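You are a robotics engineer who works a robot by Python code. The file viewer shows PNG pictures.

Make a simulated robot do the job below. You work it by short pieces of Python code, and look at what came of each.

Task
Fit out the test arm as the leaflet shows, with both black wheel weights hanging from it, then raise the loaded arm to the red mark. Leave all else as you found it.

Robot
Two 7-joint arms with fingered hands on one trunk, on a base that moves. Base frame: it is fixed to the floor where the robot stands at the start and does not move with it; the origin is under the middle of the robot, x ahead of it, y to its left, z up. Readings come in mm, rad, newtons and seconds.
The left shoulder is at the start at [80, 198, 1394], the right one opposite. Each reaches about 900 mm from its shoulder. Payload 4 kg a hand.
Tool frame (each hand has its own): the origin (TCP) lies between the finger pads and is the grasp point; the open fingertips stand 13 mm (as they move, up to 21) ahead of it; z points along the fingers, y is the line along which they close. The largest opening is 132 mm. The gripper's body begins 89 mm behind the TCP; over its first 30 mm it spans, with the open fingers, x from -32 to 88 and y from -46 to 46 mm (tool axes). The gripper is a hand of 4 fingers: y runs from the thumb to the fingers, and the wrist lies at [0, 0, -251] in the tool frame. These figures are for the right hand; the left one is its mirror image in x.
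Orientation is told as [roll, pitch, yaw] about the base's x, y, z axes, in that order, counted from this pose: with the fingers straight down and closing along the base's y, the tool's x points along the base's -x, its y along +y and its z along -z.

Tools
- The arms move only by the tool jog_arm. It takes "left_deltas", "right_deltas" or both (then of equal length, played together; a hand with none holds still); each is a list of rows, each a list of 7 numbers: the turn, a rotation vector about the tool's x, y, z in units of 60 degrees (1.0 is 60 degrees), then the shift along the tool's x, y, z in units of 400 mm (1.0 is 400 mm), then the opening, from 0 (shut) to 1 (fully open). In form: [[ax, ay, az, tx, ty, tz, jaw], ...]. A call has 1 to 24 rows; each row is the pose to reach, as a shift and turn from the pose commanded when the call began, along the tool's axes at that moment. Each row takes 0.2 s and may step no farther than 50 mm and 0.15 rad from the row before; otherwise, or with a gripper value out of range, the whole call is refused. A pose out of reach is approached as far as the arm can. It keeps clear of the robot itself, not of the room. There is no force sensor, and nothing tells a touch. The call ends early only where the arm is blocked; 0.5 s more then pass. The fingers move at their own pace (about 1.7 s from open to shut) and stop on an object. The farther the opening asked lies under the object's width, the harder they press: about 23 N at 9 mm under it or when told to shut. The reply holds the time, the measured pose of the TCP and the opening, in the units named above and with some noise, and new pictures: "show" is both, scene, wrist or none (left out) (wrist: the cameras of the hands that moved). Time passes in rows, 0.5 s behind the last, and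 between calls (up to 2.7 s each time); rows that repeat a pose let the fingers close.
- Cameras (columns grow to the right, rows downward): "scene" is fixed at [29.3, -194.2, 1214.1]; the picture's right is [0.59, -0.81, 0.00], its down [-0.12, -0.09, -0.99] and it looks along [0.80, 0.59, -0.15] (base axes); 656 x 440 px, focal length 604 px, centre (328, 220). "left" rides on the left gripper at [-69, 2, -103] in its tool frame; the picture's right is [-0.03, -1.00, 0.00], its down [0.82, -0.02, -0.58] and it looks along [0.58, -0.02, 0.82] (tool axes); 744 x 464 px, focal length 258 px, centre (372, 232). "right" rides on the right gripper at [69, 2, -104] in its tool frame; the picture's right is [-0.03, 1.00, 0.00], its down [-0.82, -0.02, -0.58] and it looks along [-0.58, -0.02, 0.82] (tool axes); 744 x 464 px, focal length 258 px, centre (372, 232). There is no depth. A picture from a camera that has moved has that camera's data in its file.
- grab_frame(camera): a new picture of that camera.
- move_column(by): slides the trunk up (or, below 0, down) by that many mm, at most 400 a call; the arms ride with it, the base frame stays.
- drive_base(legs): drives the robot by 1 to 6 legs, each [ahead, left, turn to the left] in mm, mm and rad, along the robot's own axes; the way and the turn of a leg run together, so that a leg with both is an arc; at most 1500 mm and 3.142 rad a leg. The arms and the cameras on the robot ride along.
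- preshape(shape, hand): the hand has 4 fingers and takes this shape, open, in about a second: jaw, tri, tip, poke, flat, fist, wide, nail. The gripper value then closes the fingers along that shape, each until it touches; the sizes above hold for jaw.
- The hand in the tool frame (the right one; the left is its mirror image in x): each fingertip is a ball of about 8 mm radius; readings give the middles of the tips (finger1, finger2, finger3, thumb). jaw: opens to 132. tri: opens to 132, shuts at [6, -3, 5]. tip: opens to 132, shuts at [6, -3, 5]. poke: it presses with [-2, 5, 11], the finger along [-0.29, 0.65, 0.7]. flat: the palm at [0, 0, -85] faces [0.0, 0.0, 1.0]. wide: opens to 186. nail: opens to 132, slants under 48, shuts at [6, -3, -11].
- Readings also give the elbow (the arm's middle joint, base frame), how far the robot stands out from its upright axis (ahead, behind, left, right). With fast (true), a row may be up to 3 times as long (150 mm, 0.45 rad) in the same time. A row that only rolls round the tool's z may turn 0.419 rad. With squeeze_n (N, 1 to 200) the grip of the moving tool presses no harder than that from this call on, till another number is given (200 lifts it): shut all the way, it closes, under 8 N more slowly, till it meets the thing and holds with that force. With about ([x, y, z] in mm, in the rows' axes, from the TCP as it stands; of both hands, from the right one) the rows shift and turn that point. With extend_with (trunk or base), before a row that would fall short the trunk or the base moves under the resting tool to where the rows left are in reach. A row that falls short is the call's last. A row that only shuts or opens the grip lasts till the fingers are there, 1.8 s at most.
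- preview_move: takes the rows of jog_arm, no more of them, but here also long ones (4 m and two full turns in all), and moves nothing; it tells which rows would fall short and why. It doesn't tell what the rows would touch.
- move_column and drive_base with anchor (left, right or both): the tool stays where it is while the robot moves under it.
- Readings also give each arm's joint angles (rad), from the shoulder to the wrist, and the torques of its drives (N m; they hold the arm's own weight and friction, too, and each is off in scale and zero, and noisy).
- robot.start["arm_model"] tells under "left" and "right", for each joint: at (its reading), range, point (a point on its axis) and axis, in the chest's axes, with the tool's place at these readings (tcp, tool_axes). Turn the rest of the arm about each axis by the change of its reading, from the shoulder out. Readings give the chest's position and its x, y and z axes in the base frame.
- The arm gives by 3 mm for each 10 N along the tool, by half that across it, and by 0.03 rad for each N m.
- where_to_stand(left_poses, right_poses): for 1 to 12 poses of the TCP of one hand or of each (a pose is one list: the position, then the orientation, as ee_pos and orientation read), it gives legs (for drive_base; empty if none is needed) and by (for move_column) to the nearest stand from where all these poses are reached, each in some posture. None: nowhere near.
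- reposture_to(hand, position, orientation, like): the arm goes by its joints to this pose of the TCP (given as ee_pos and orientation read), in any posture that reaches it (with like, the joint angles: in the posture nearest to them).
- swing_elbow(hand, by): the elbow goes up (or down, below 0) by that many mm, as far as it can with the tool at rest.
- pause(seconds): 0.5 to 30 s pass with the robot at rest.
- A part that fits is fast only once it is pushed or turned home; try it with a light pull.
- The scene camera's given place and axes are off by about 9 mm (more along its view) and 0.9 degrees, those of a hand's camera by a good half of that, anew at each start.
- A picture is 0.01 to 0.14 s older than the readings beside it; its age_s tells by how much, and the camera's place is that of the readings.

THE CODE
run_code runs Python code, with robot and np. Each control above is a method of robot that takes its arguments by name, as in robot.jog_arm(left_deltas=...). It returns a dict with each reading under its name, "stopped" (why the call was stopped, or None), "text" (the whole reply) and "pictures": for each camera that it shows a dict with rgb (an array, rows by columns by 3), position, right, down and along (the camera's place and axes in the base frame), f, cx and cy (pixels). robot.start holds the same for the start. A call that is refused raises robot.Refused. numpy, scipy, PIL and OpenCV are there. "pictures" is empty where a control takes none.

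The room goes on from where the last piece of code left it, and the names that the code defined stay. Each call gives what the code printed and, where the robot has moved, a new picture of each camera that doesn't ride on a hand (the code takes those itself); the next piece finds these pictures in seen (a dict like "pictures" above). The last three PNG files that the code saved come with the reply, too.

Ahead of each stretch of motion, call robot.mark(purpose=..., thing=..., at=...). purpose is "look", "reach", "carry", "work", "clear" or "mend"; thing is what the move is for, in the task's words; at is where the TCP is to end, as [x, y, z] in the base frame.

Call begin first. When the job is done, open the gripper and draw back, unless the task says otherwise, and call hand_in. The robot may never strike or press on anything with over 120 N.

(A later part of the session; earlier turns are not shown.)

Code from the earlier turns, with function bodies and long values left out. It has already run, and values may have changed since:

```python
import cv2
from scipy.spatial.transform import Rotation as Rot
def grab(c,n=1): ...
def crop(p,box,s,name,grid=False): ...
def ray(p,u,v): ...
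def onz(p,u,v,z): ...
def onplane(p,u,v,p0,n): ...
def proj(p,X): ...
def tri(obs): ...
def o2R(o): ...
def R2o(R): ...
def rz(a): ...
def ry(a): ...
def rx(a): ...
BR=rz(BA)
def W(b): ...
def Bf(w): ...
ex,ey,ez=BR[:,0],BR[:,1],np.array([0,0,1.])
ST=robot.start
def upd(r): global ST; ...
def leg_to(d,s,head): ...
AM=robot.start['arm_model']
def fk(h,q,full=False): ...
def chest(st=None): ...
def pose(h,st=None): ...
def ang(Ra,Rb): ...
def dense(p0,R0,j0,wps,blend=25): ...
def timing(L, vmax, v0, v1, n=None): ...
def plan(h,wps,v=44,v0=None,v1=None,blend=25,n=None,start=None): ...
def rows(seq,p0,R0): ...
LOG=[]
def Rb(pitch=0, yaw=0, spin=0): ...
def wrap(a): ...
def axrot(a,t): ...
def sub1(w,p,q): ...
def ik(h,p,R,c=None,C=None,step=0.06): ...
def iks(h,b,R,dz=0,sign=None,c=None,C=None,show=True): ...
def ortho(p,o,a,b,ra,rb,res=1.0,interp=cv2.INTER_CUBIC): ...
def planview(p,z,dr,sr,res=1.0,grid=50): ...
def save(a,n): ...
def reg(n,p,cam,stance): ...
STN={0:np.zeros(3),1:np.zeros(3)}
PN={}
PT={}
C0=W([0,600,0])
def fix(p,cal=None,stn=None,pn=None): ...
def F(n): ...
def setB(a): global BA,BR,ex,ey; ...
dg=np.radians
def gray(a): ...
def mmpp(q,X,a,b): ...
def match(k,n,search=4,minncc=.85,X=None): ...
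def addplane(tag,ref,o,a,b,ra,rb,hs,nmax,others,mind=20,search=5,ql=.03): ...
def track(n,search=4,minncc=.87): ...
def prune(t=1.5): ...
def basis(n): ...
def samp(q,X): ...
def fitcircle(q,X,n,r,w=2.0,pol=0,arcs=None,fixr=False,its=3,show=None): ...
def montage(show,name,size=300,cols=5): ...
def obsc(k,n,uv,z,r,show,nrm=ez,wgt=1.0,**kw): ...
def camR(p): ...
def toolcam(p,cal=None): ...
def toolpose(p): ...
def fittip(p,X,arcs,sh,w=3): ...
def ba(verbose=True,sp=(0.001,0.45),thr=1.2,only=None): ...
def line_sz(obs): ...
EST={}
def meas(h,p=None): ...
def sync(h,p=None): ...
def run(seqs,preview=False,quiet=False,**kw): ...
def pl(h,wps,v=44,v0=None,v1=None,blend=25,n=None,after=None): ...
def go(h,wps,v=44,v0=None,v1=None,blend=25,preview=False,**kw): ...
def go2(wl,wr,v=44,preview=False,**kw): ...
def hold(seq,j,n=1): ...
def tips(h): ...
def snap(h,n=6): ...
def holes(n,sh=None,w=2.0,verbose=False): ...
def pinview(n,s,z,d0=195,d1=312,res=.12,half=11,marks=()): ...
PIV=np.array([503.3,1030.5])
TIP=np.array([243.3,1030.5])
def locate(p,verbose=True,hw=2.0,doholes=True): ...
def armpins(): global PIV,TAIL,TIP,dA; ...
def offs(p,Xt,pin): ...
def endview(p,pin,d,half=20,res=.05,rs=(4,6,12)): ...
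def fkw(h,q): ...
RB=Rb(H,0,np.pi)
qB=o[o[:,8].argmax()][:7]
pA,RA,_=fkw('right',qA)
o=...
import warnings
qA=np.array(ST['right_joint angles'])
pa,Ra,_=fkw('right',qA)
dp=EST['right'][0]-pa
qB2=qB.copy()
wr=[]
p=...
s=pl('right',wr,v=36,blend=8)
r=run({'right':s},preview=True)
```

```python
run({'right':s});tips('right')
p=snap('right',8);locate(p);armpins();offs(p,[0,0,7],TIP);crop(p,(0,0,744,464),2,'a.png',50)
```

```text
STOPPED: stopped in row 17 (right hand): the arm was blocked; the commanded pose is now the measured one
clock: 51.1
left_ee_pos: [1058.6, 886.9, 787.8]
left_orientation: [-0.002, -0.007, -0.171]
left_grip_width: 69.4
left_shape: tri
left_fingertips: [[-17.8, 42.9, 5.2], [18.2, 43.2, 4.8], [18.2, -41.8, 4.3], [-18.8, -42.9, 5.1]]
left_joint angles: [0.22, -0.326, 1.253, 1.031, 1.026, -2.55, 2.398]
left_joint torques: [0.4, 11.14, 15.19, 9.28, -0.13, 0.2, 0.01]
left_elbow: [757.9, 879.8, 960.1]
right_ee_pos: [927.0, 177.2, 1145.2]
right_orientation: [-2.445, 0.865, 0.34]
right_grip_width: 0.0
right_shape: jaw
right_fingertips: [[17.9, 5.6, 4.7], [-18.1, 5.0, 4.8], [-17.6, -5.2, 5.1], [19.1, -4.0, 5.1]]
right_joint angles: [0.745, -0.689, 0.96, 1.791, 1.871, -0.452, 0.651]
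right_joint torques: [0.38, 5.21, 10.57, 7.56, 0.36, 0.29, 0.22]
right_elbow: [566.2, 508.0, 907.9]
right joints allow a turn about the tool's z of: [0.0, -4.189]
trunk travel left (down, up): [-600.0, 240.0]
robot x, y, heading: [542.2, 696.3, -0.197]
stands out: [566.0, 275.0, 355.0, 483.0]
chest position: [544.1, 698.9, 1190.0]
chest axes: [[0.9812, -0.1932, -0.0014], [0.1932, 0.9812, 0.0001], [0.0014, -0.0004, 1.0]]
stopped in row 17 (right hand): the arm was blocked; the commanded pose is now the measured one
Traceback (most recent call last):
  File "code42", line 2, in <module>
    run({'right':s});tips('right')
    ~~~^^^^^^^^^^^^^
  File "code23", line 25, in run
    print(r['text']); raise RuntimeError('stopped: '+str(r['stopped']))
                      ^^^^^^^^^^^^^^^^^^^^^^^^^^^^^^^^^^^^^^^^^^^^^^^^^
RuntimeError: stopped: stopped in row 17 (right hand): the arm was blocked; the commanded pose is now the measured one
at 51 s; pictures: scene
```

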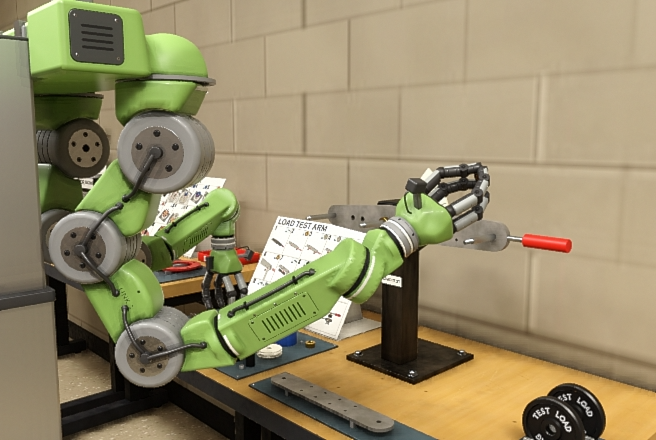

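```python
sync('right');print(Bf(EST['right'][0]),[Bf(x[0]).round() for x in s[12:]])
for nm,row in [('+z',[0,0,.5,0,0,0,0]),('-z',[0,0,-.5,0,0,0,0]),('+x',[.3,0,0,0,0,0,0]),('-x',[-.3,0,0,0,0,0,0]),('+y',[0,.3,0,0,0,0,0]),('-y',[0,-.3,0,0,0,0,0]),('fwd',[0,0,0,0,0,.1,0])]:
    print(nm,robot.preview_move(right_deltas=[row])['text'].split('\n')[0])
go('right',[(W([168,250,1031]),RB,0)],preview=True)
p=grab('right',2);crop(p,(0,0,744,464),1.5,'a.png',50)
crop(grab('scene',4),(0,0,520,440),2.5,'b.png')
print(Bf(fkw('right',np.array(ST['right_joint angles']))[2]),Bf(ST['chest position']))
```

```text
sync right [-19.3 -70.4 118.2] [ 404.4 -581.4 -175.3]
[ 148.179  180.854 1145.974] [array([ 143.,  166., 1151.]), array([ 149.,  182., 1145.]), array([ 155.,  197., 1135.]), array([ 161.,  212., 1124.]), array([ 164.,  223., 1107.]), array([ 168.,  234., 1090.]), array([ 169.,  241., 1070.]), array([ 168.,  246., 1048.]), array([ 168.,  250., 1034.]), array([ 168.,  251., 1028.])]
+z every row is in reach
-z every row is in reach
+x every row is in reach
-x every row is in reach
+y every row is in reach
-y every row is in reach
fwd every row is in reach
8 rows: every row is in reach
[[-247.199  427.613 1290.073]
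 [-247.066  427.664 1190.073]
 [-324.026  501.793 1060.525]
 [-266.382  446.757  908.321]
 [-192.052  375.305  922.696]
 [ -60.125  248.607 1020.576]
 [  -2.508  229.534 1055.463]] [-319.773  627.918 1190.   ]
at 51 s; pictures: scene, a.png, b.png
```

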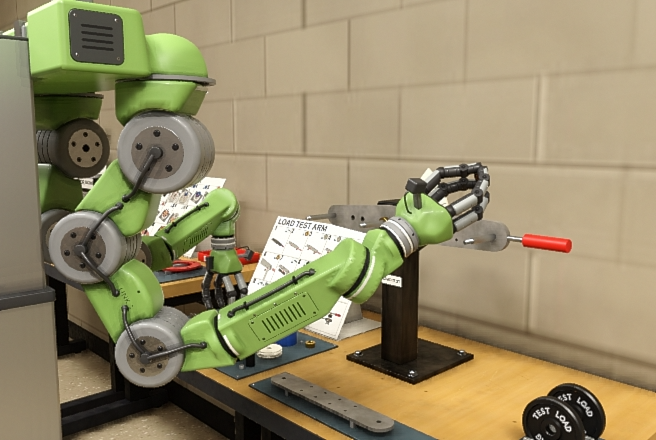

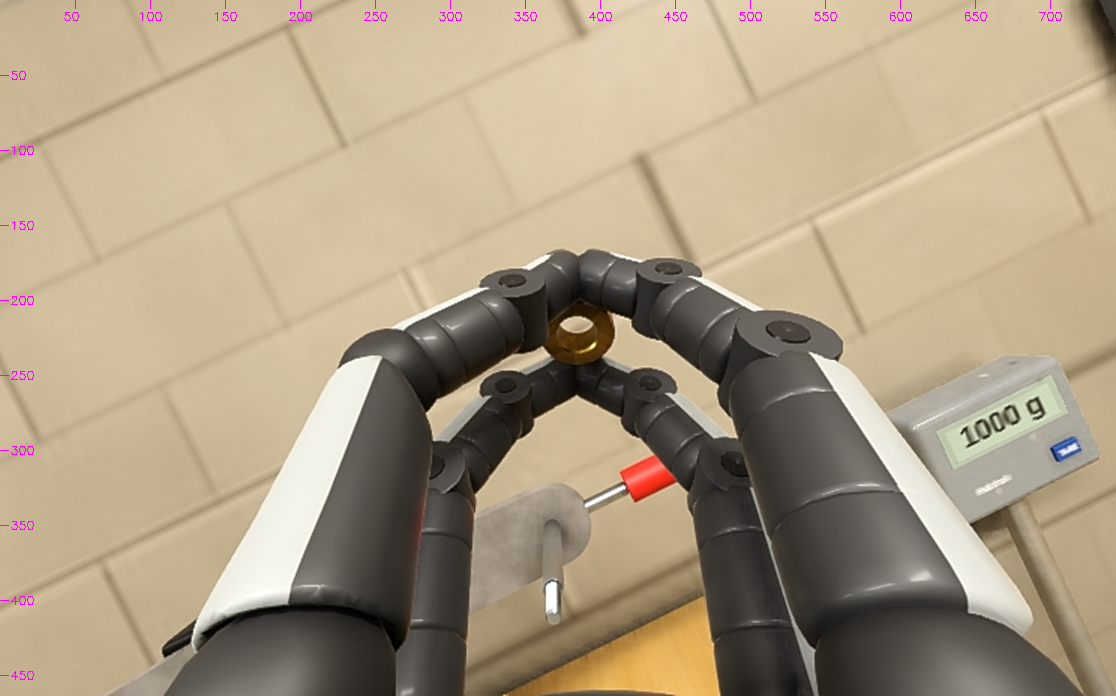

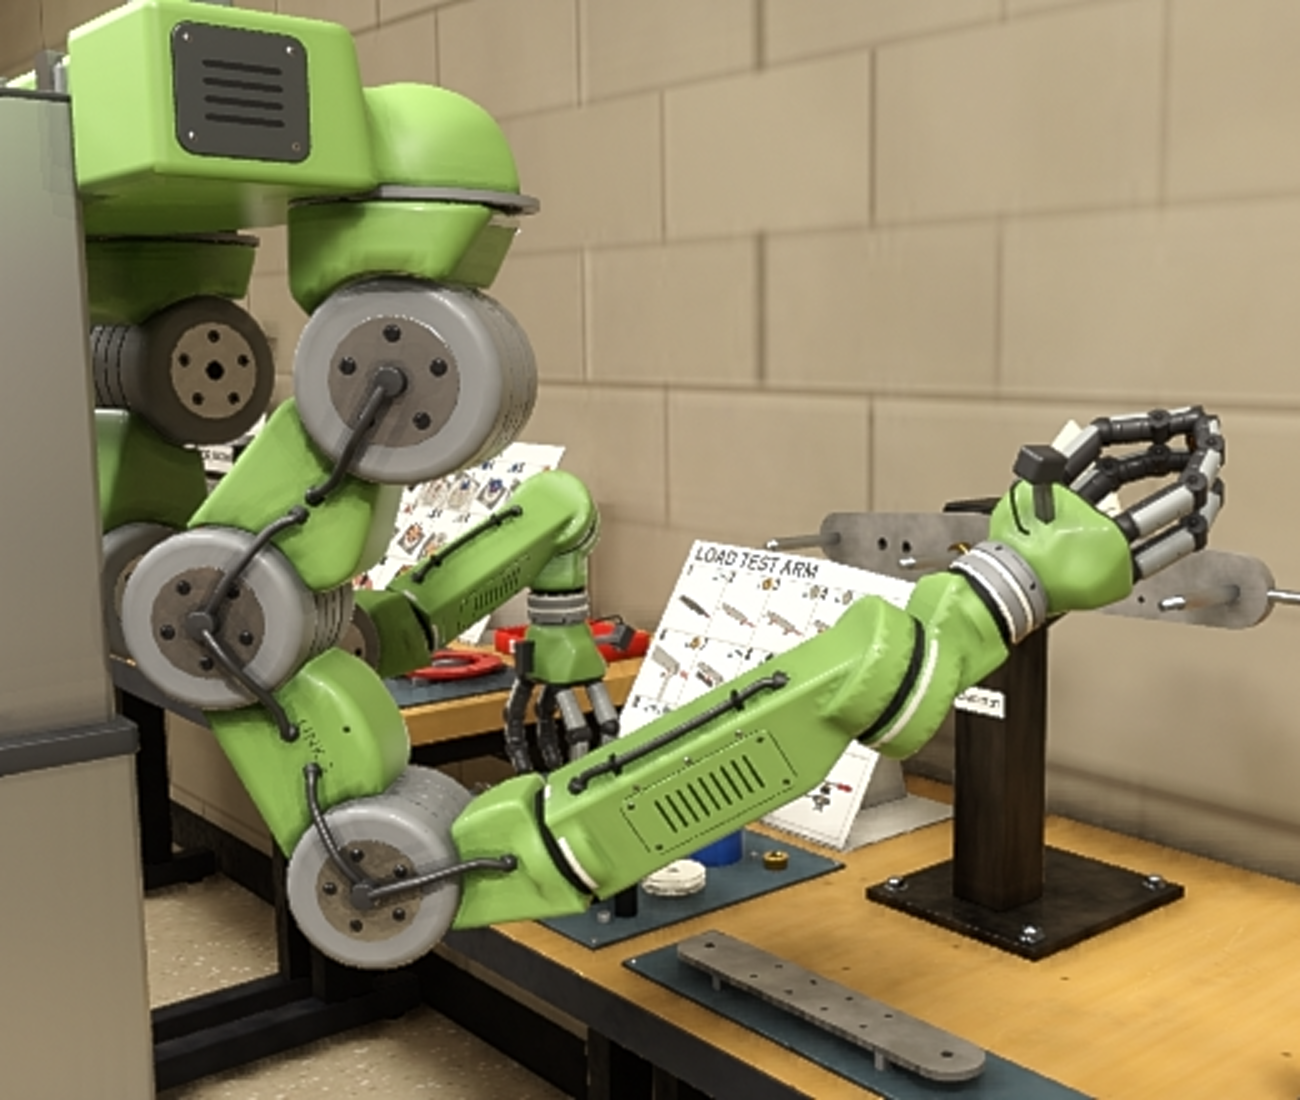

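```python
Sq=F('S');Lq=F('L1')
def plan2(obs):
    A=[];b=[]
    for q,u,v in obs:
        o=Bf(q['position'])[:2];d=(ray(q,u,v)@BR)[:2];nn=np.array([-d[1],d[0]])/np.linalg.norm(d);A.append(nn);b.append(nn@o)
    return np.linalg.lstsq(np.array(A),np.array(b),rcond=None)[0]
print('lower column FR edge',plan2([(Sq,58,380),(Lq,493,214)]),plan2([(Sq,58,380),(Lq,505,240)]))
print('upper',[Bf(onplane(Sq,37,200,W([d,0,0]),ex)).round() for d in(-380,-400,-420,-440)])
print('FL',[Bf(onplane(Lq,430,212,W([d,0,0]),ex)).round() for d in(-380,-400,-420,-440)])
print([Bf(onplane(Lq,493,214,W([d,0,0]),ex)).round() for d in(-380,-400,-420,-440)])
pts=fkw('right',np.array(ST['right_joint angles']))[2];print(proj(Sq,pts))
for b in [(168,250,1031),(200,243,1031),(290,243,1031)]:
    o=iks('right',b,RB,sign=-1)
    for q in o: print(q.round(2),Bf(fkw('right',q[:7])[2][2]).round(),Bf(fkw('right',q[:7])[2][3]).round())
```

```text
lower column FR edge [-388.878  492.35 ] [-378.831  523.021]
upper [array([-380.,  557., 1123.]), array([-400.,  493., 1129.]), array([-420.,  430., 1136.]), array([-440.,  366., 1142.])]
FL [array([-380.,  730.,  267.]), array([-400.,  721.,  235.]), array([-420.,  712.,  202.]), array([-440.,  704.,  169.])]
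[array([-380.,  500.,  278.]), array([-400.,  482.,  246.]), array([-420.,  464.,  213.]), array([-440.,  446.,  181.])]
[[162.942  78.716]
 [165.772 152.121]
 [ 94.498 243.55 ]
 [154.592 346.301]
 [224.862 337.042]
 [351.025 271.426]
 [388.121 244.143]]
right (168, 250, 1031) n 7 f 1.92..2.28 [ 0.8  -0.6   0.76  2.    1.41 -1.14  1.05  2.16  0.56]
[ 0.8  -1.05  1.39  1.59  1.54 -1.03  0.74  1.92  0.1 ] [-346.  535. 1107.] [-286.  470.  960.]
[ 0.8  -0.95  1.25  1.68  1.5  -1.05  0.82  1.98  0.2 ] [-340.  528. 1092.] [-283.  467.  942.]
[ 0.8  -0.84  1.1   1.78  1.46 -1.08  0.89  2.04  0.31] [-332.  520. 1078.] [-279.  462.  925.]
[ 0.8  -0.72  0.94  1.88  1.43 -1.11  0.97  2.1   0.43] [-322.  509. 1064.] [-274.  457.  908.]
[ 0.8  -0.6   0.76  2.    1.41 -1.14  1.05  2.16  0.56] [-311.  497. 1051.] [-269.  452.  891.]
[ 0.8  -0.45  0.54  2.13  1.38 -1.17  1.12  2.22  0.43] [-297.  482. 1039.] [-262.  445.  875.]
[ 0.8  -0.27  0.24  2.31  1.36 -1.21  1.2   2.28  0.26] [-277.  461. 1028.] [-256.  438.  859.]
right (200, 243, 1031) n 8 f 1.86..2.28 [ 0.74 -0.52  0.78  1.9   1.33 -1.08  1.06  2.16  0.64]
[ 0.74 -1.06  1.56  1.36  1.52 -0.93  0.66  1.86  0.09] [-354.  528. 1108.] [-271.  451.  978.]
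[ 0.74 -0.96  1.43  1.45  1.47 -0.95  0.74  1.92  0.19] [-347.  522. 1094.] [-269.  448.  960.]
[ 0.74 -0.86  1.28  1.55  1.43 -0.98  0.82  1.98  0.29] [-340.  515. 1080.] [-265.  445.  942.]
[ 0.74 -0.75  1.13  1.66  1.39 -1.01  0.91  2.04  0.4 ] [-331.  507. 1068.] [-261.  441.  925.]
[ 0.74 -0.64  0.96  1.77  1.36 -1.04  0.99  2.1   0.51] [-320.  497. 1055.] [-256.  436.  908.]
[ 0.74 -0.52  0.78  1.9   1.33 -1.08  1.06  2.16  0.64] [-307.  485. 1044.] [-250.  431.  891.]
[ 0.74 -0.37  0.55  2.04  1.3  -1.12  1.14  2.22  0.53] [-291.  470. 1034.] [-244.  425.  875.]
[ 0.74 -0.19  0.24  2.22  1.28 -1.16  1.21  2.28  0.34] [-270.  449. 1025.] [-236.  418.  859.]
right (290, 243, 1031) n 7 f 1.86..2.22 [ 0.55 -0.23  0.68  1.71  1.11 -0.93  1.14  2.16  0.85]
[ 0.55 -0.72  1.56  1.02  1.34 -0.74  0.69  1.86  0.1 ] [-340.  488. 1064.] [-215.  408.  978.]
[ 0.55 -0.65  1.41  1.15  1.28 -0.77  0.79  1.92  0.25] [-332.  483. 1056.] [-212.  406.  960.]
[ 0.55 -0.56  1.26  1.28  1.23 -0.8   0.88  1.98  0.4 ] [-322.  476. 1048.] [-208.  403.  942.]
[ 0.55 -0.47  1.09  1.42  1.18 -0.84  0.97  2.04  0.57] [-310.  469. 1040.] [-203.  400.  925.]
[ 0.55 -0.36  0.9   1.56  1.14 -0.89  1.06  2.1   0.76] [-296.  460. 1033.] [-197.  396.  908.]
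[ 0.55 -0.23  0.68  1.71  1.11 -0.93  1.14  2.16  0.85] [-279.  449. 1027.] [-191.  392.  891.]
[ 0.55 -0.07  0.4   1.9   1.08 -0.98  1.21  2.22  0.67] [-257.  434. 1023.] [-183.  387.  875.]
at 51 s; pictures: none, as the robot has not moved
```

```python
def jac(h,q):
    t,R,pts,axs=fk(h,q,True);return t,R,np.vstack([np.cross(axs,t-pts).T/1000,axs.T])
def simq(h,seq,q0,c=None,C=None,k=0.0,sub=3):
    if c is None: c,C=chest()
    q=np.array(q0,float);lim=np.array(AM[h]['range']);out=[];t0,R0_=fk(h,q)
    prev=(t0,R0_)
    for p,R,j in seq:
        pl_=C.T@(p-c);Rl=C.T@R
        for i in range(1,sub+1):
            pt=prev[0]+(pl_-prev[0])*i/sub;Rt=prev[1]@Rot.from_rotvec(Rot.from_matrix(prev[1].T@Rl).as_rotvec()*i/sub).as_matrix()
            for it in range(4):
                t,Rq,J=jac(h,q);e=np.r_[(pt-t)/1000,Rot.from_matrix(Rt@Rq.T).as_rotvec()]
                w=np.ones(7);mg=np.minimum(q-lim[:,0],lim[:,1]-q)
                dq=J.T@np.linalg.solve(J@J.T+1e-6*np.eye(6),e)
                toward=np.sign(dq)==np.sign(q-lim.mean(1));w[toward]=np.clip(mg[toward]/.35,.01,1)
                dq=w*(J.T@np.linalg.solve((J*w)@J.T+1e-6*np.eye(6),e));q=np.clip(q+dq,lim[:,0],lim[:,1])
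        prev=(pl_,Rl);t,Rq=fk(h,q);out.append(np.r_[q,np.linalg.norm(t-pl_)])
    return np.array(out)
def colclear(h,q):
    t,R,pts,axs=fk(h,q[:7],True);a=axs[2];u=np.cross(a,ez);P_=[pts[2]+a*w+u*55*c for w in np.linspace(-58,58,9) for c in(-1,1)]
    P_=np.array(P_);dx=P_[:,0]+66;dy=abs(P_[:,1])-122
    return np.where((dx>0)&(dy>0),np.hypot(dx,dy),np.maximum(dx,dy)).min()
for r in LOG:
    print(r['clock'],np.round(r['left_joint angles'],2),round(colclear('left',np.array(r['left_joint angles']))),np.round(r['right_joint angles'],2),round(colclear('right',np.array(r['right_joint angles']))))
Q=simq('right',s,LOG[-2]['right_joint angles']);print(np.c_[Q,[colclear('right',q) for q in Q]].round(2)[10:])
```

```text
8.9 [ 0.33 -0.37  0.42  1.74  0.96 -0.52  0.9 ] 44 [ 0.3  -0.64  1.44  1.35  2.29  2.44  0.36] 4
13.6 [ 0.57  0.11  0.25  1.26  1.08 -0.8   0.82] 124 [ 0.3  -0.65  1.44  1.35  2.29  2.43  0.37] 4
17.3 [ 0.55  0.48  0.58  0.74  0.82 -2.26  1.85] 183 [ 0.3  -0.65  1.44  1.35  2.29  2.43  0.37] 3
19.1 [ 0.54  0.55  0.4   0.72  0.68 -2.04  1.73] 193 [ 0.3  -0.66  1.48  1.33  2.3   2.42  0.37] 2
20.4 [ 0.54  0.54  0.41  0.72  0.68 -2.05  1.74] 192 [ 0.3  -0.66  1.48  1.33  2.3   2.43  0.37] 2
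21.8 [ 0.54  0.48  0.56  0.75  0.78 -2.22  1.85] 183 [ 0.3  -0.66  1.48  1.33  2.3   2.43  0.37] 2
26.1 [-0.94 -0.36  0.48  2.1  -0.8  -1.29  2.24] 103 [ 0.47 -0.56  1.46  1.    2.2   2.44  0.09] 19
27.8 [-1.02 -0.02  0.44  1.76 -0.87 -1.35  2.34] 113 [ 0.47 -0.56  1.46  1.    2.2   2.44  0.09] 19
29.0 [-0.98  0.01  0.44  1.72 -0.86 -1.3   2.32] 108 [ 0.47 -0.56  1.46  1.    2.2   2.44  0.09] 19
32.1 [-0.83  0.14  0.4   1.57 -0.84 -1.14  2.27] 98 [ 0.47 -0.56  1.46  1.    2.2   2.44  0.09] 19
37.5 [ 0.22 -0.29  1.15  1.11  1.06 -2.59  2.43] 54 [ 0.47 -0.56  1.45  1.01  2.21  2.43  0.09] 19
39.0 [ 0.22 -0.29  1.15  1.11  1.06 -2.59  2.43] 53 [ 0.45 -0.52  1.28  1.05  2.31  2.28  0.18] 24
41.8 [ 0.22 -0.29  1.15  1.11  1.06 -2.59  2.43] 53 [ 0.46 -0.49  1.22  1.05  2.35  2.22  0.21] 28
43.2 [ 0.22 -0.29  1.15  1.11  1.06 -2.59  2.43] 53 [ 0.47 -0.52  1.34  1.04  2.26  2.35  0.11] 23
46.2 [ 0.22 -0.31  1.22  1.05  1.04 -2.56  2.41] 49 [ 0.63 -0.57  0.94  1.67  2.35  0.84  0.33] 16
51.1 [ 0.22 -0.33  1.25  1.03  1.03 -2.55  2.4 ] 47 [ 0.74 -0.69  0.96  1.79  1.87 -0.45  0.65] -1
[[  0.72  -0.65   0.95   1.77   2.12  -0.18   0.45   0.     5.7 ]
 [  0.73  -0.7    1.01   1.74   2.07  -0.28   0.48   0.     0.72]
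 [  0.73  -0.74   1.05   1.72   2.02  -0.38   0.52   0.    -3.89]
 [  0.75  -0.78   1.09   1.7    1.96  -0.48   0.56   0.    -8.73]
 [  0.76  -0.81   1.13   1.69   1.9   -0.57   0.59   0.   -13.04]
 [  0.76  -0.84   1.16   1.68   1.84  -0.66   0.62   0.   -16.55]
 [  0.78  -0.88   1.19   1.67   1.78  -0.74   0.66   0.   -18.87]
 [  0.78  -0.9    1.21   1.67   1.72  -0.82   0.69   0.   -20.27]
 [  0.79  -0.93   1.24   1.66   1.65  -0.9    0.73   0.   -21.11]
 [  0.8   -0.96   1.26   1.66   1.58  -0.98   0.76   0.   -21.76]
 [  0.81  -0.97   1.27   1.66   1.54  -1.02   0.78   0.   -22.9 ]
 [  0.81  -0.98   1.27   1.66   1.51  -1.04   0.79   0.   -23.22]]
at 51 s; pictures: none, as the robot has not moved
```

```python
robot.mark(purpose='mend',thing='elbow clear of the column',at=EST['right'][0].tolist())
r=upd(robot.swing_elbow(hand='right',by=-40));print(r['right_joint angles'],colclear('right',np.array(r['right_joint angles'])))
sync('right')
def check(h,s,q0=None,verbose=True):
    Q=simq(h,s,q0 if q0 is not None else ST[h+'_joint angles']);cl=np.array([colclear(h,q) for q in Q]);lim=np.array(AM[h]['range'])
    mg=np.minimum(Q[:,:7]-lim[:,0],lim[:,1]-Q[:,:7]).min(0)
    if verbose: print(h,'check: column',cl.min().round(),'end q',Q[-1,:7].round(2),'margins',mg.round(2),'miss',Q[:,7].max().round(1),'min|q6|',abs(Q[:,5]).min().round(2))
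    return cl.min(),Q
s=pl('right',[(W([185,238,1050]),Rb(dg(95),0,np.pi),0),(W([192,*TIP]),RB,0)],v=40,v1=7,blend=15)
cl,Q=check('right',s)
if cl>15:
    robot.mark(purpose='carry',thing='brass bush',at=W([290,*TIP]).tolist())
    run({'right':s});tips('right')
    p=snap('right',8);locate(p);armpins();offs(p,[0,0.5,7],TIP);crop(p,(0,0,744,464),2,'a.png',50)
```

```text
[0.747, -0.689, 0.958, 1.792, 1.874, -0.447, 0.649] -1.4114941426445569
sync right [ 0.9 -0.6 -0. ] [ 5.3 -2.4 -2.4]
right check: column -13.0 end q [ 0.76 -0.8   1.16  1.66  1.42 -1.02  0.88] margins [1.07 0.36 0.5  0.79 1.02 1.84 2.12] miss 0.0 min|q6| 0.49
at 52 s; pictures: scene
```

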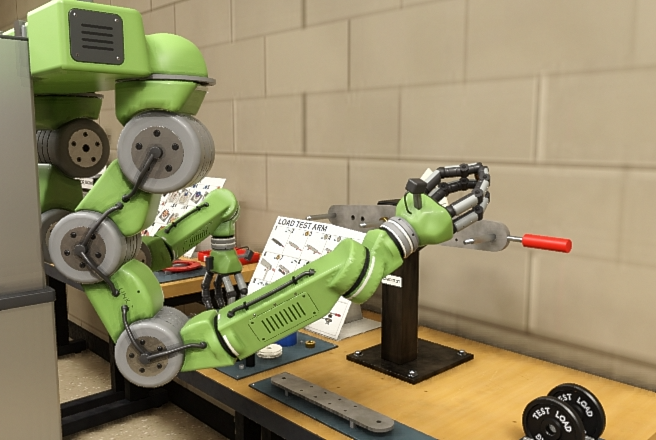

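```python
print(r['text'])
```

```text
clock: 52.0
left_ee_pos: [1058.1, 885.8, 787.9]
left_orientation: [-0.002, -0.007, -0.171]
left_grip_width: 69.4
left_shape: tri
left_fingertips: [[-17.8, 42.9, 5.2], [18.2, 43.2, 4.8], [18.2, -41.8, 4.3], [-18.8, -42.9, 5.1]]
left_joint angles: [0.22, -0.328, 1.251, 1.033, 1.025, -2.548, 2.396]
left_joint torques: [0.22, 11.53, 15.81, 9.1, -0.02, 0.12, 0.03]
left_elbow: [757.9, 879.8, 960.1]
right_ee_pos: [928.0, 176.5, 1145.8]
right_orientation: [-2.438, 0.858, 0.343]
right_grip_width: 0.0
right_shape: jaw
right_fingertips: [[17.9, 5.6, 4.7], [-18.1, 5.0, 4.8], [-17.6, -5.2, 5.1], [19.1, -4.0, 5.1]]
right_joint angles: [0.747, -0.689, 0.958, 1.792, 1.874, -0.447, 0.649]
right_joint torques: [-0.21, 4.84, 10.72, 7.62, 0.37, 0.27, 0.2]
right_elbow: [563.2, 512.4, 906.7]
trunk travel left (down, up): [-600.0, 240.0]
robot x, y, heading: [542.2, 696.3, -0.197]
stands out: [565.0, 275.0, 355.0, 484.0]
chest position: [544.0, 698.9, 1190.2]
chest axes: [[0.9812, -0.1932, -0.0013], [0.1932, 0.9812, 0.0001], [0.0013, -0.0003, 1.0]]
at 52 s; pictures: none, as the robot has not moved
```

```python
robot.mark(purpose='mend',thing='room between the right arm and the column',at=EST['right'][0].tolist())
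r=upd(robot.drive_base(legs=[[0,160,0]],anchor='both'));print(r['text'])
print(Bf(r['left_ee_pos']),Bf(r['right_ee_pos']),Bf(r['chest position']),colclear('right',np.array(r['right_joint angles'])))
```

```text
clock: 56.0
left_ee_pos: [1057.8, 889.0, 787.6]
left_orientation: [0.0, -0.005, -0.168]
left_grip_width: 69.4
left_shape: tri
left_fingertips: [[-17.8, 42.9, 5.2], [18.2, 43.2, 4.8], [18.2, -41.8, 4.3], [-18.8, -42.9, 5.1]]
left_joint angles: [-0.187, -0.374, 1.342, 0.96, 0.972, -2.484, 2.752]
left_joint torques: [0.42, 11.27, 16.14, 9.15, 0.0, 0.08, 0.03]
left_elbow: [780.9, 1002.0, 968.4]
right_ee_pos: [927.9, 177.9, 1145.5]
right_orientation: [-2.438, 0.856, 0.347]
right_grip_width: 0.0
right_shape: jaw
right_fingertips: [[17.9, 5.6, 4.7], [-18.1, 5.0, 4.8], [-17.6, -5.2, 5.1], [19.1, -4.0, 5.1]]
right_joint angles: [1.056, -0.225, 0.908, 1.347, 2.047, -0.768, 0.799]
right_joint torques: [0.19, 11.3, 13.1, 7.23, 0.53, 0.34, 0.24]
right_elbow: [643.9, 556.8, 915.8]
trunk travel left (down, up): [-599.0, 241.0]
robot x, y, heading: [576.7, 858.0, -0.188]
stands out: [566.0, 275.0, 276.0, 645.0]
chest position: [574.4, 858.1, 1189.7]
chest axes: [[0.9817, -0.1904, -0.0016], [0.1904, 0.9817, 0.0009], [0.0014, -0.0011, 1.0]]
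[153.122 904.318 787.6  ] [ 148.652  181.464 1145.5  ] [-317.573  789.961 1189.7  ] 53.04069281519571
at 56 s; pictures: scene
```

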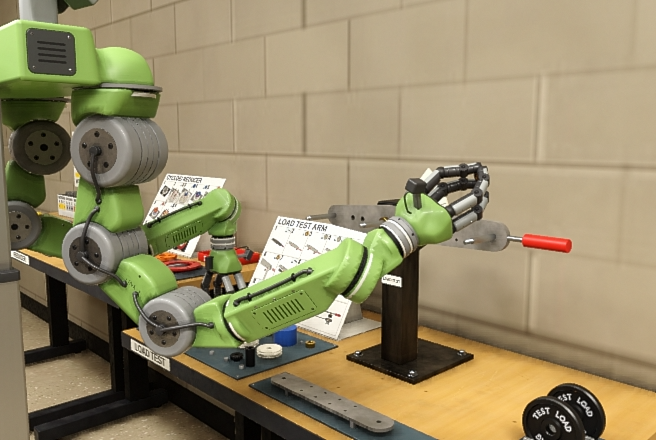

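```python
CURST=2;STN[2]=np.zeros(3)
sync('right');sync('left')
s=pl('right',[(W([180,238,1050]),Rb(dg(95),0,np.pi),0),(W([190,*TIP]),RB,0)],v=40,v1=7,blend=15)
cl,Q=check('right',s)
if cl>15:
    robot.mark(purpose='carry',thing='brass bush',at=W([290,*TIP]).tolist())
    run({'right':s});tips('right')
    p=snap('right',8);locate(p);armpins();offs(p,[0,0.5,7],TIP);crop(p,(0,0,744,464),2,'a.png',50);print(STN)
    save(pinview(p['name'],*TIP,185,330),'b.png')
```

```text
sync right [ 0.4  1.5 -0.2] [ 0.6 -2.7  3.6]
sync left [-1.   1.1 -1.7] [-0.2 -4.5  6. ]
right check: column 54.0 end q [ 1.07 -0.22  0.96  1.3   1.72 -1.35  0.9 ] margins [0.77 0.93 0.7  1.23 0.83 1.51 2.11] miss 0.0 min|q6| 0.81
right at [ 190.   244.3 1031.3] err [-0.   1.   0.6] rot [ 2.  1. -3.] grip 0.0 q [ 1.08 -0.22  0.96  1.32  1.72 -1.35  0.91] t 58.7
right tips [[17.8, 5.8, 4.8], [-18.1, 5.0, 4.8], [-17.6, -5.2, 5.1], [19.1, -4.0, 5.1]] w 0.0
pic R16
R16 tracked 47 holes 8 med 0.08 max 0.24 pn [-0.3 -0.   0.5] [-0.  -0.   0.4] []
PIV [ 503.58 1030.38] TIP [ 243.58 1030.46] TAIL [ 663.58 1030.34] d 303.1 tilt -0.0003 dslope 0.0015
part at [ 197.38  244.16 1031.24] off pin (s,z) [0.58 0.77] axis [ 1.     0.    -0.001]
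{0: array([ 0.069, -0.118,  0.001]), 1: array([0., 0., 0.]), 2: array([-1.223, -0.083,  0.004])}
R16 down in strip = [-0.    1.   -0.06]
at 59 s; pictures: scene, a.png, b.png
```

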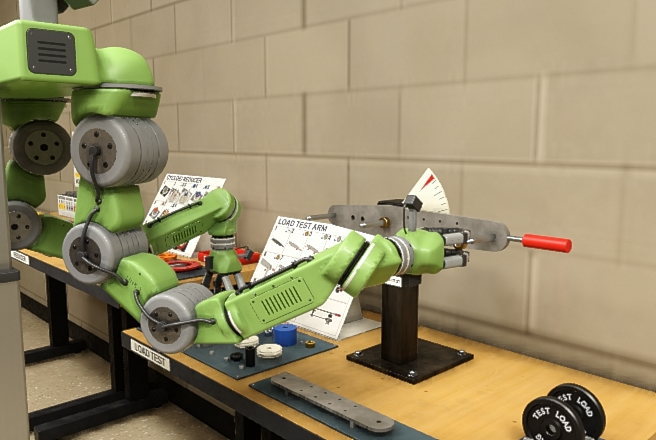

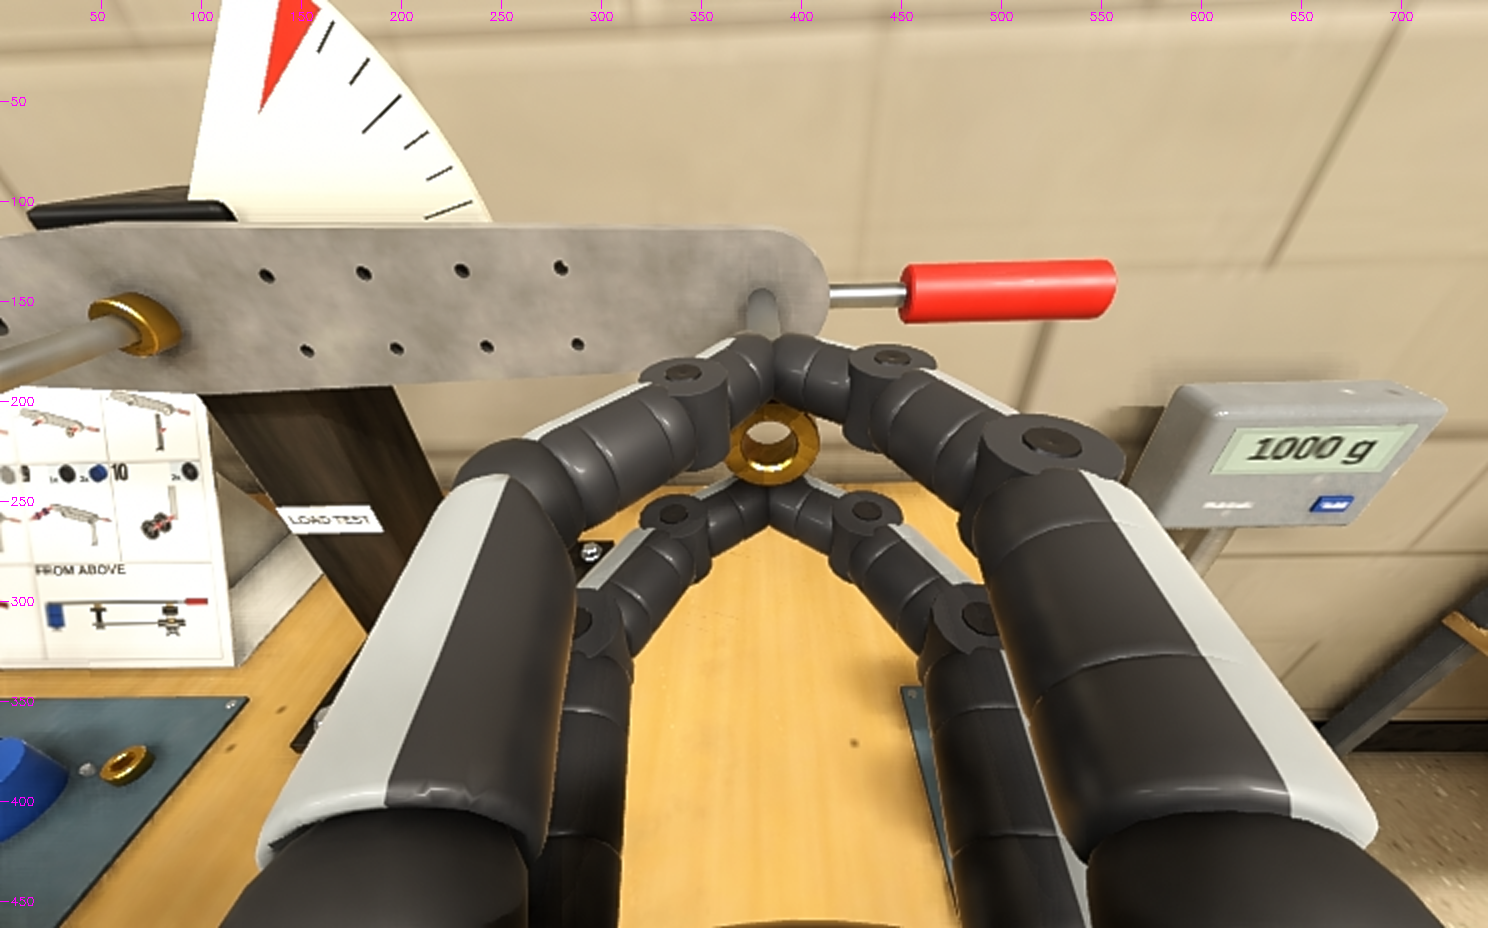

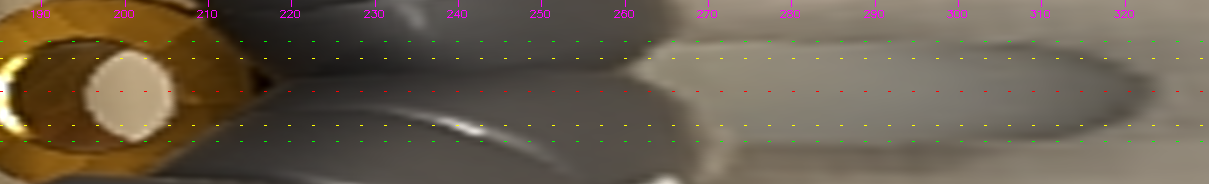

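```python
_meas0=meas
def meas(h,p=None):
    if p is not None and p.get('name') in PN: return toolpose(p)
    t,R=_meas0(h,p);g=STN[CURST];G=rz(g[2]);return C0+G@(t-C0)+[g[0],g[1],0],G@R
def tcp_for(R,Xt,d,pin):
    """TCP such that tool point Xt lies on the pin axis, TCP at depth d"""
    o=BR.T@(R@np.array(Xt,float));return W([d,pin[0]-o[1],pin[1]-o[2]])
def slide(h,R,Xt,pin,legs,j=None):
    s=None
    for d,v,v0,v1 in legs: s=pl(h,[(tcp_for(R,Xt,d,pin),R,j)],v=v,v0=v0,v1=v1,after=s)
    return s
sync('right',R16)
Xt=[0,0.5,7]
s=slide('right',RB,Xt,TIP,[(195,5,5,5),(217,9,7,5),(228,3.5,3.5,3.5),(284,16,8,6),(292.8,3.5,3.5,2)])
run({'right':s});tips('right')
p=snap('right',8);locate(p);armpins();offs(p,[0,0.5,12.3],TIP);crop(p,(0,0,744,464),2,'a.png',50);save(endview(p,TIP,293.1),'b.png')
```

```text
sync right [0.4 1.3 0.6] [3.4 0.9 0. ]
right at [ 289.5  243.6 1030.3] err [-3.3 -0.5 -0.2] rot [ 2. -1. -1.] grip 0.0 q [ 0.87  0.    0.86  1.12  1.56 -1.12  0.82] t 62.9
right tips [[18.0, 5.0, 4.4], [-18.1, 5.0, 4.8], [-17.6, -5.2, 5.1], [19.1, -4.0, 5.1]] w 0.0
pic R17
R17 tracked 6 holes 6 med 0.05 max 0.12 pn [ 0.9 -0.7 -0.1] [0.3 0.1 0.1] []
PIV [ 503.6 1030.4] TIP [ 243.6 1030.4] TAIL [ 663.6 1030.4] d 303.02 tilt 0.0 dslope 0.0009
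part at [ 301.79  243.44 1030.93] off pin (s,z) [-0.16  0.54] axis [ 1.    -0.001  0.002]
at 63 s; pictures: scene, a.png, b.png
```

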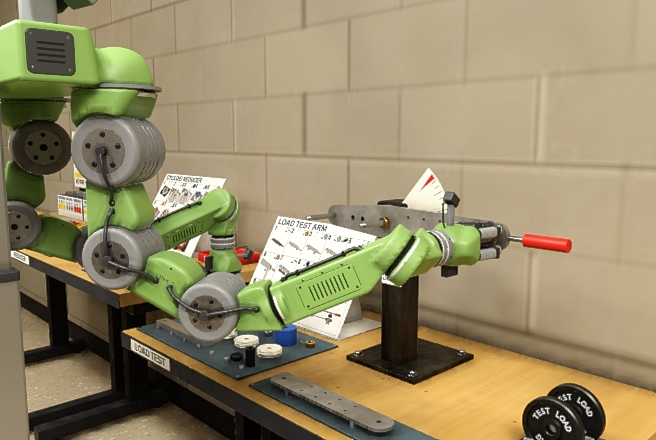

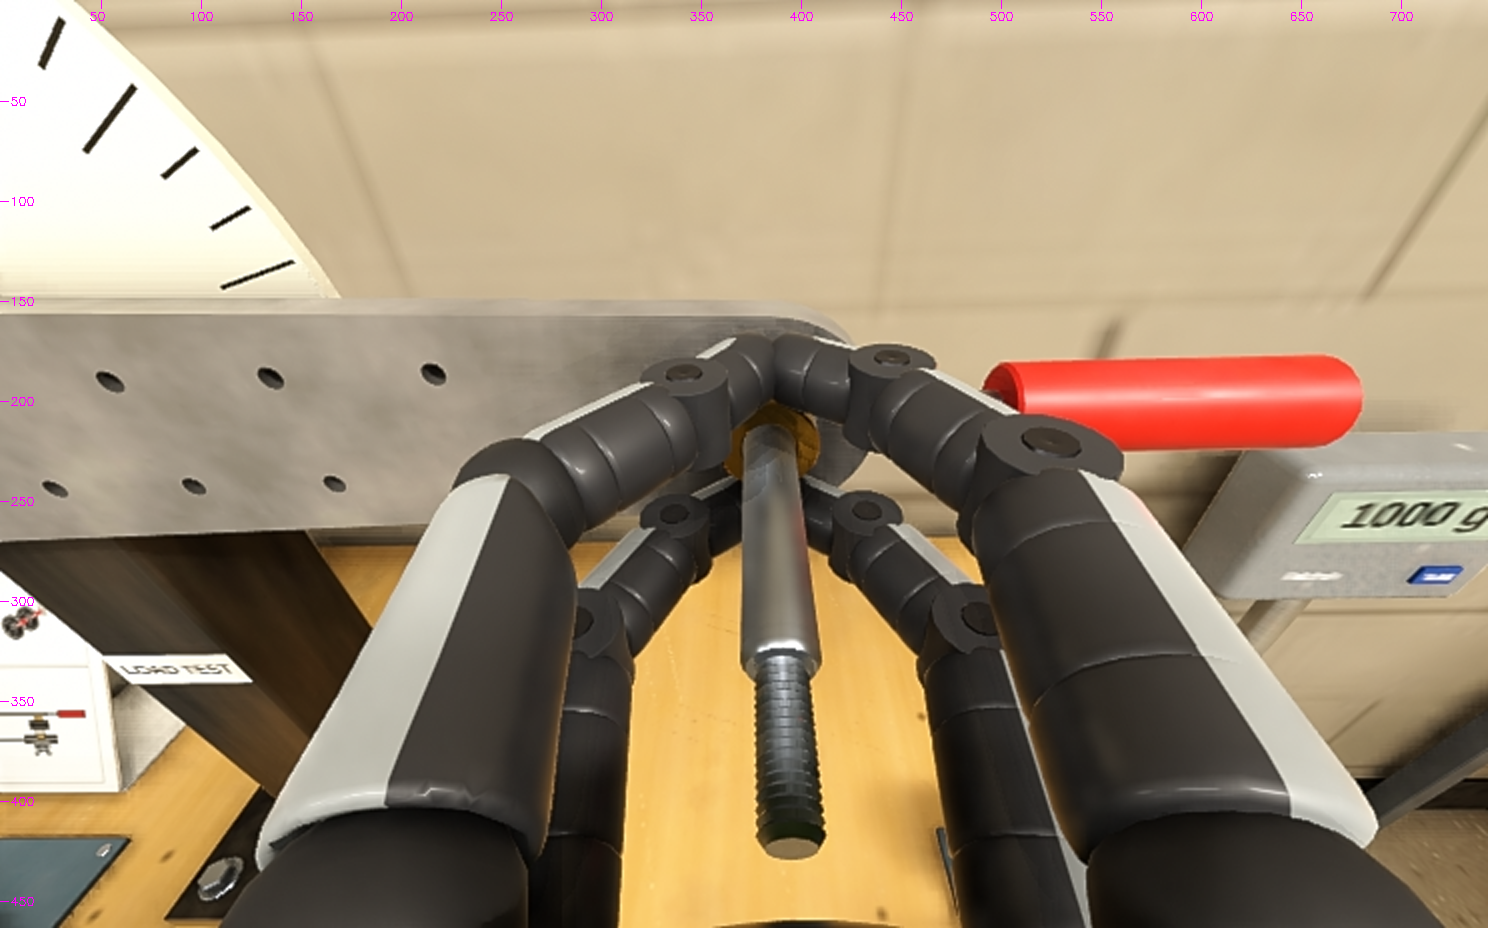

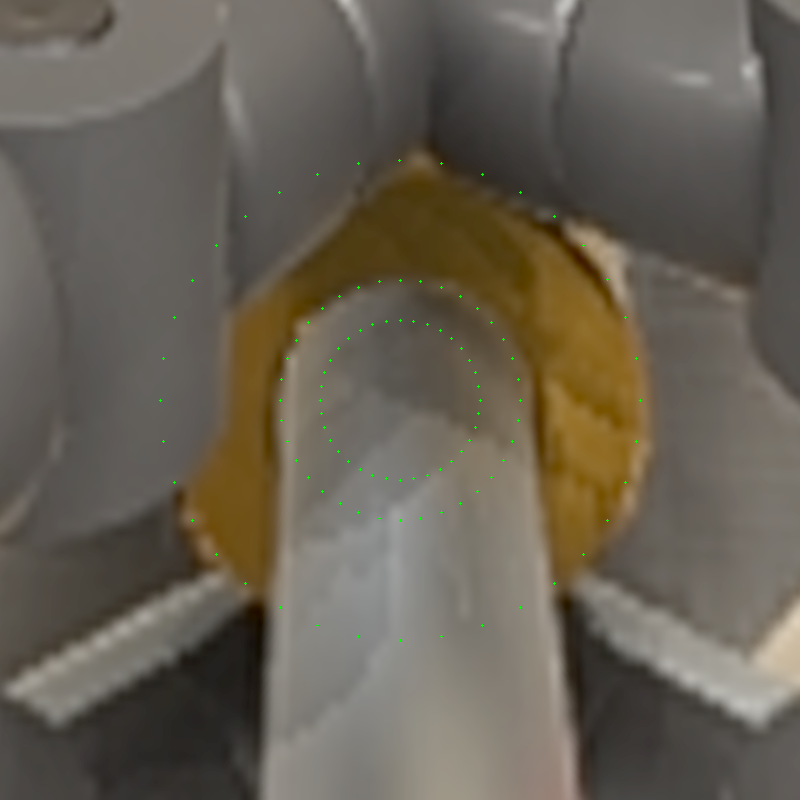

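```python
robot.mark(purpose='clear',thing='brass bush',at=W([185,*TIP]).tolist())
p0,_=EST['right']
s=[(p0-3*ex,RB,.2),(p0-3.5*ex,RB,.2)]
s=pl('right',[(p0-108*ex,RB,.5)],v=36,v0=8,after=s)
run({'right':s})
pR=snap('right');locate(pR)
pL=snap('left');sh=[]
for n in('L13',pL['name']):
    q=F(n)
    for k,b in(('pul3',[155.5,902.5,729]),('pul1',[154.5,722.5,729])):
        obsc(k,n,proj(q,W(b)),729,29.5,sh,pol=-1,arcs=[(20,160)] if k=='pul3' else [(-60,120)],w=3)
        obsc(k,n,proj(q,W(b)),729,6.3,sh,pol=1,w=3)
for k,b in(('pul3',[155.5,902.5,729]),('pul1',[154.5,722.5,729])):
    obsc(k,'L1',proj(F('L1'),W(b)),729,6.3,sh,pol=1,w=3,arcs=[(-10,190)],wgt=1.5)
obsc('pul1','R2',(673.5,48.3),729,6.3,sh,pol=1,w=3)
montage(sh,'a.png',220,6)
track('L13',3);locate(pL,doholes=False)
print(Bf(PT['pul1']),Bf(PT['pul3']))
save(np.vstack([ortho(F(n),W([155.5,0,0]),-ey,-ez,(-950,-680),(-740,-700),.2) for n in('L6','L5','S')]),'b.png')
save(ortho(F(pR['name']),W([0,0,1030.4]),-ey,-ex,(-540,-470),(-310,-270),.1),'c.png')
```

```text
right at [ 185.4  243.7 1030.1] err [ 0.6 -0.3 -0.3] rot [1. 2. 0.] grip 63.2 q [ 1.09 -0.23  0.95  1.32  1.73 -1.36  0.91] t 65.4
pic R18
R18 tracked 47 holes 7 med 0.07 max 0.19 pn [ 1.3 -0.6 -0.9] [-0.2  0.5 -0.2] []
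pic L19
pul3 L13 [155.9 902.8 729. ] r 29.03 e 0.06
pul3 L13 [155.3 902.7 729. ] r 6.45 e 0.15
pul1 L13 [155.3 723.8 729. ] r 28.99 e 0.07
pul1 L13 [155.1 723.1 729. ] r 6.44 e 0.14
pul3 L19 [153.9 903.8 729. ] r 28.82 e 0.09
pul3 L19 [153.6 903.8 729. ] r 6.53 e 0.14
pul1 L19 [153.8 724.4 729. ] r 29.14 e 0.09
pul1 L19 [153.7 723.2 729. ] r 6.73 e 0.09
pul3 L1 [154.6 903.5 729. ] r 6.25 e 0.08
pul1 L1 [154.  723.8 729. ] r 6.15 e 0.11
pul1 R2 [153.8 723.7 729. ] r 6.34 e 0.17
L19 tracked 0 holes 0 med 0.19 max 0.24 pn [ 0.  -0.2 -0.4] [ 0.  -0.2 -0.4] []
[154.087 723.365 728.974] [154.358 903.226 729.086]
at 65 s; pictures: scene, a.png, b.png, c.png
```

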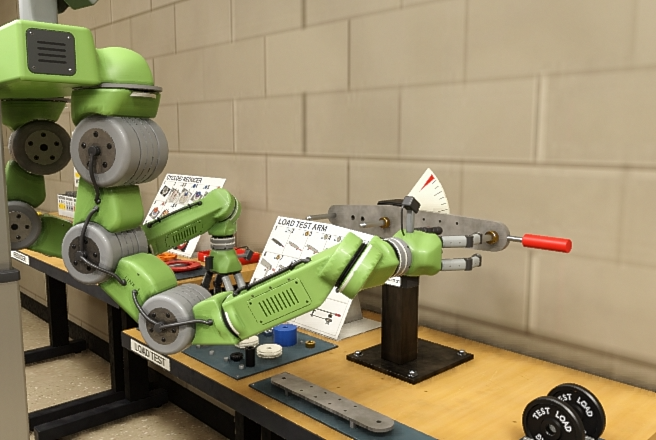

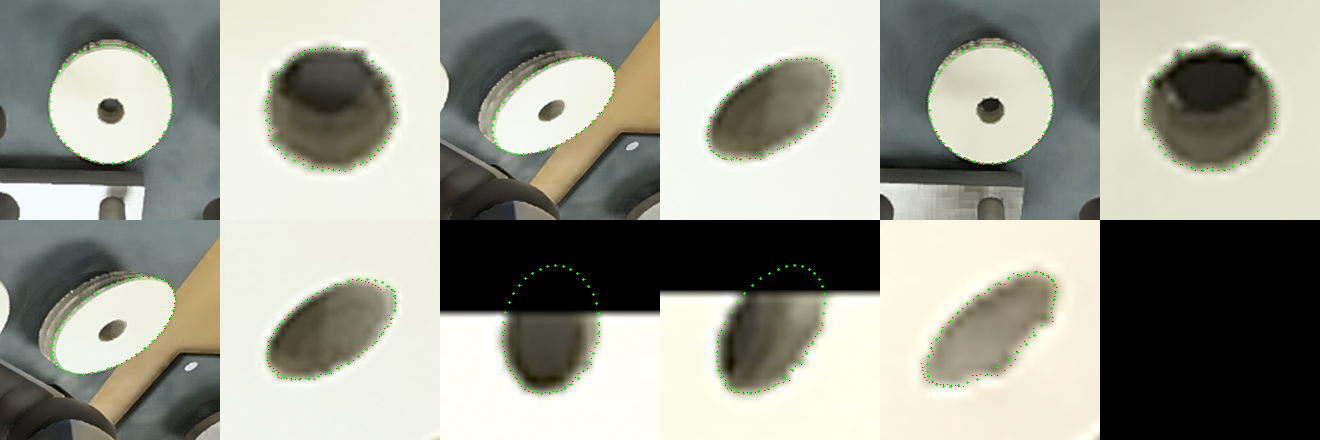

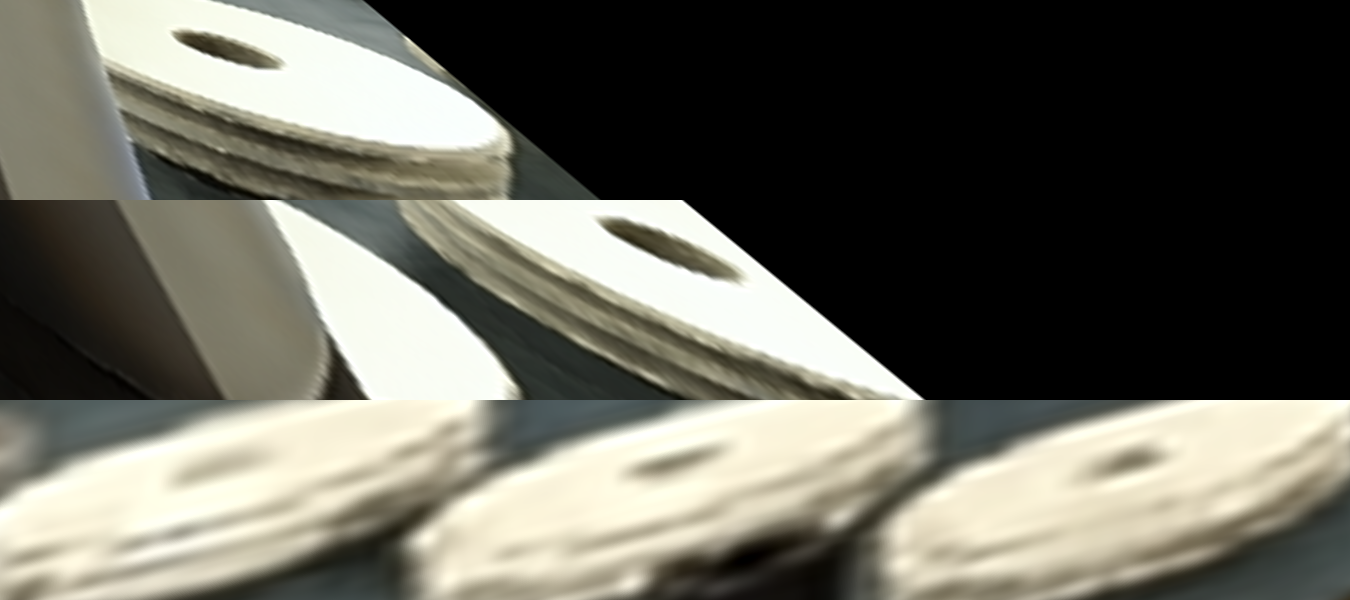

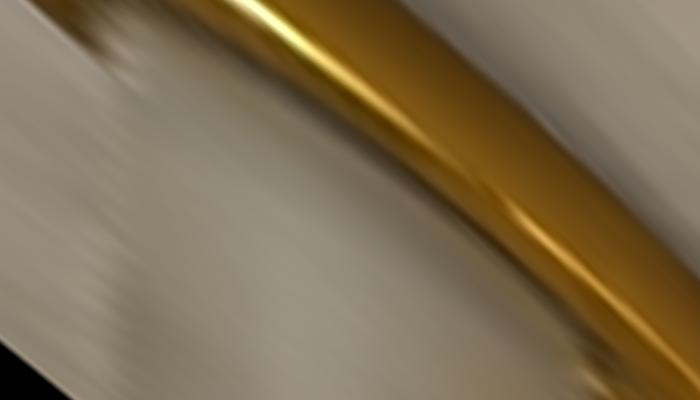

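```python
def sidev(n,b,half=36,zr=(700,740),res=.12,step=5):
    q=F(n);o=W([b[0],b[1],0]);v=o-q['position'];v[2]=0;v/=np.linalg.norm(v);c=np.cross(v,ez)
    im=ortho(q,o,c,-ez,(-half,half),(-zr[1],-zr[0]),res).copy()
    for z in range(zr[0]+step,zr[1],step):
        Y=int((zr[1]-z)/res);cv2.putText(im,str(z),(2,Y+4),0,.35,(255,0,255),1)
        for x in range(30,im.shape[1],20): cv2.line(im,(x,Y),(x+1,Y),(255,0,255),1)
    return im
save(np.vstack([np.hstack([sidev('L6',(154.4,903.2)),sidev('S',(154.1,723.4))]),np.hstack([sidev('L19',(154.1,723.4)),sidev('R2',(154.1,723.4))])]),'a.png')
save(np.vstack([pinview('R18',*PIV,255,325,.07,15),pinview('R16',*PIV,255,325,.07,15)]),'b.png')
```

```text
R18 down in strip = [-0.    0.25  0.97]
R16 down in strip = [-0.    0.25  0.97]
at 65 s; pictures: a.png, b.png
```

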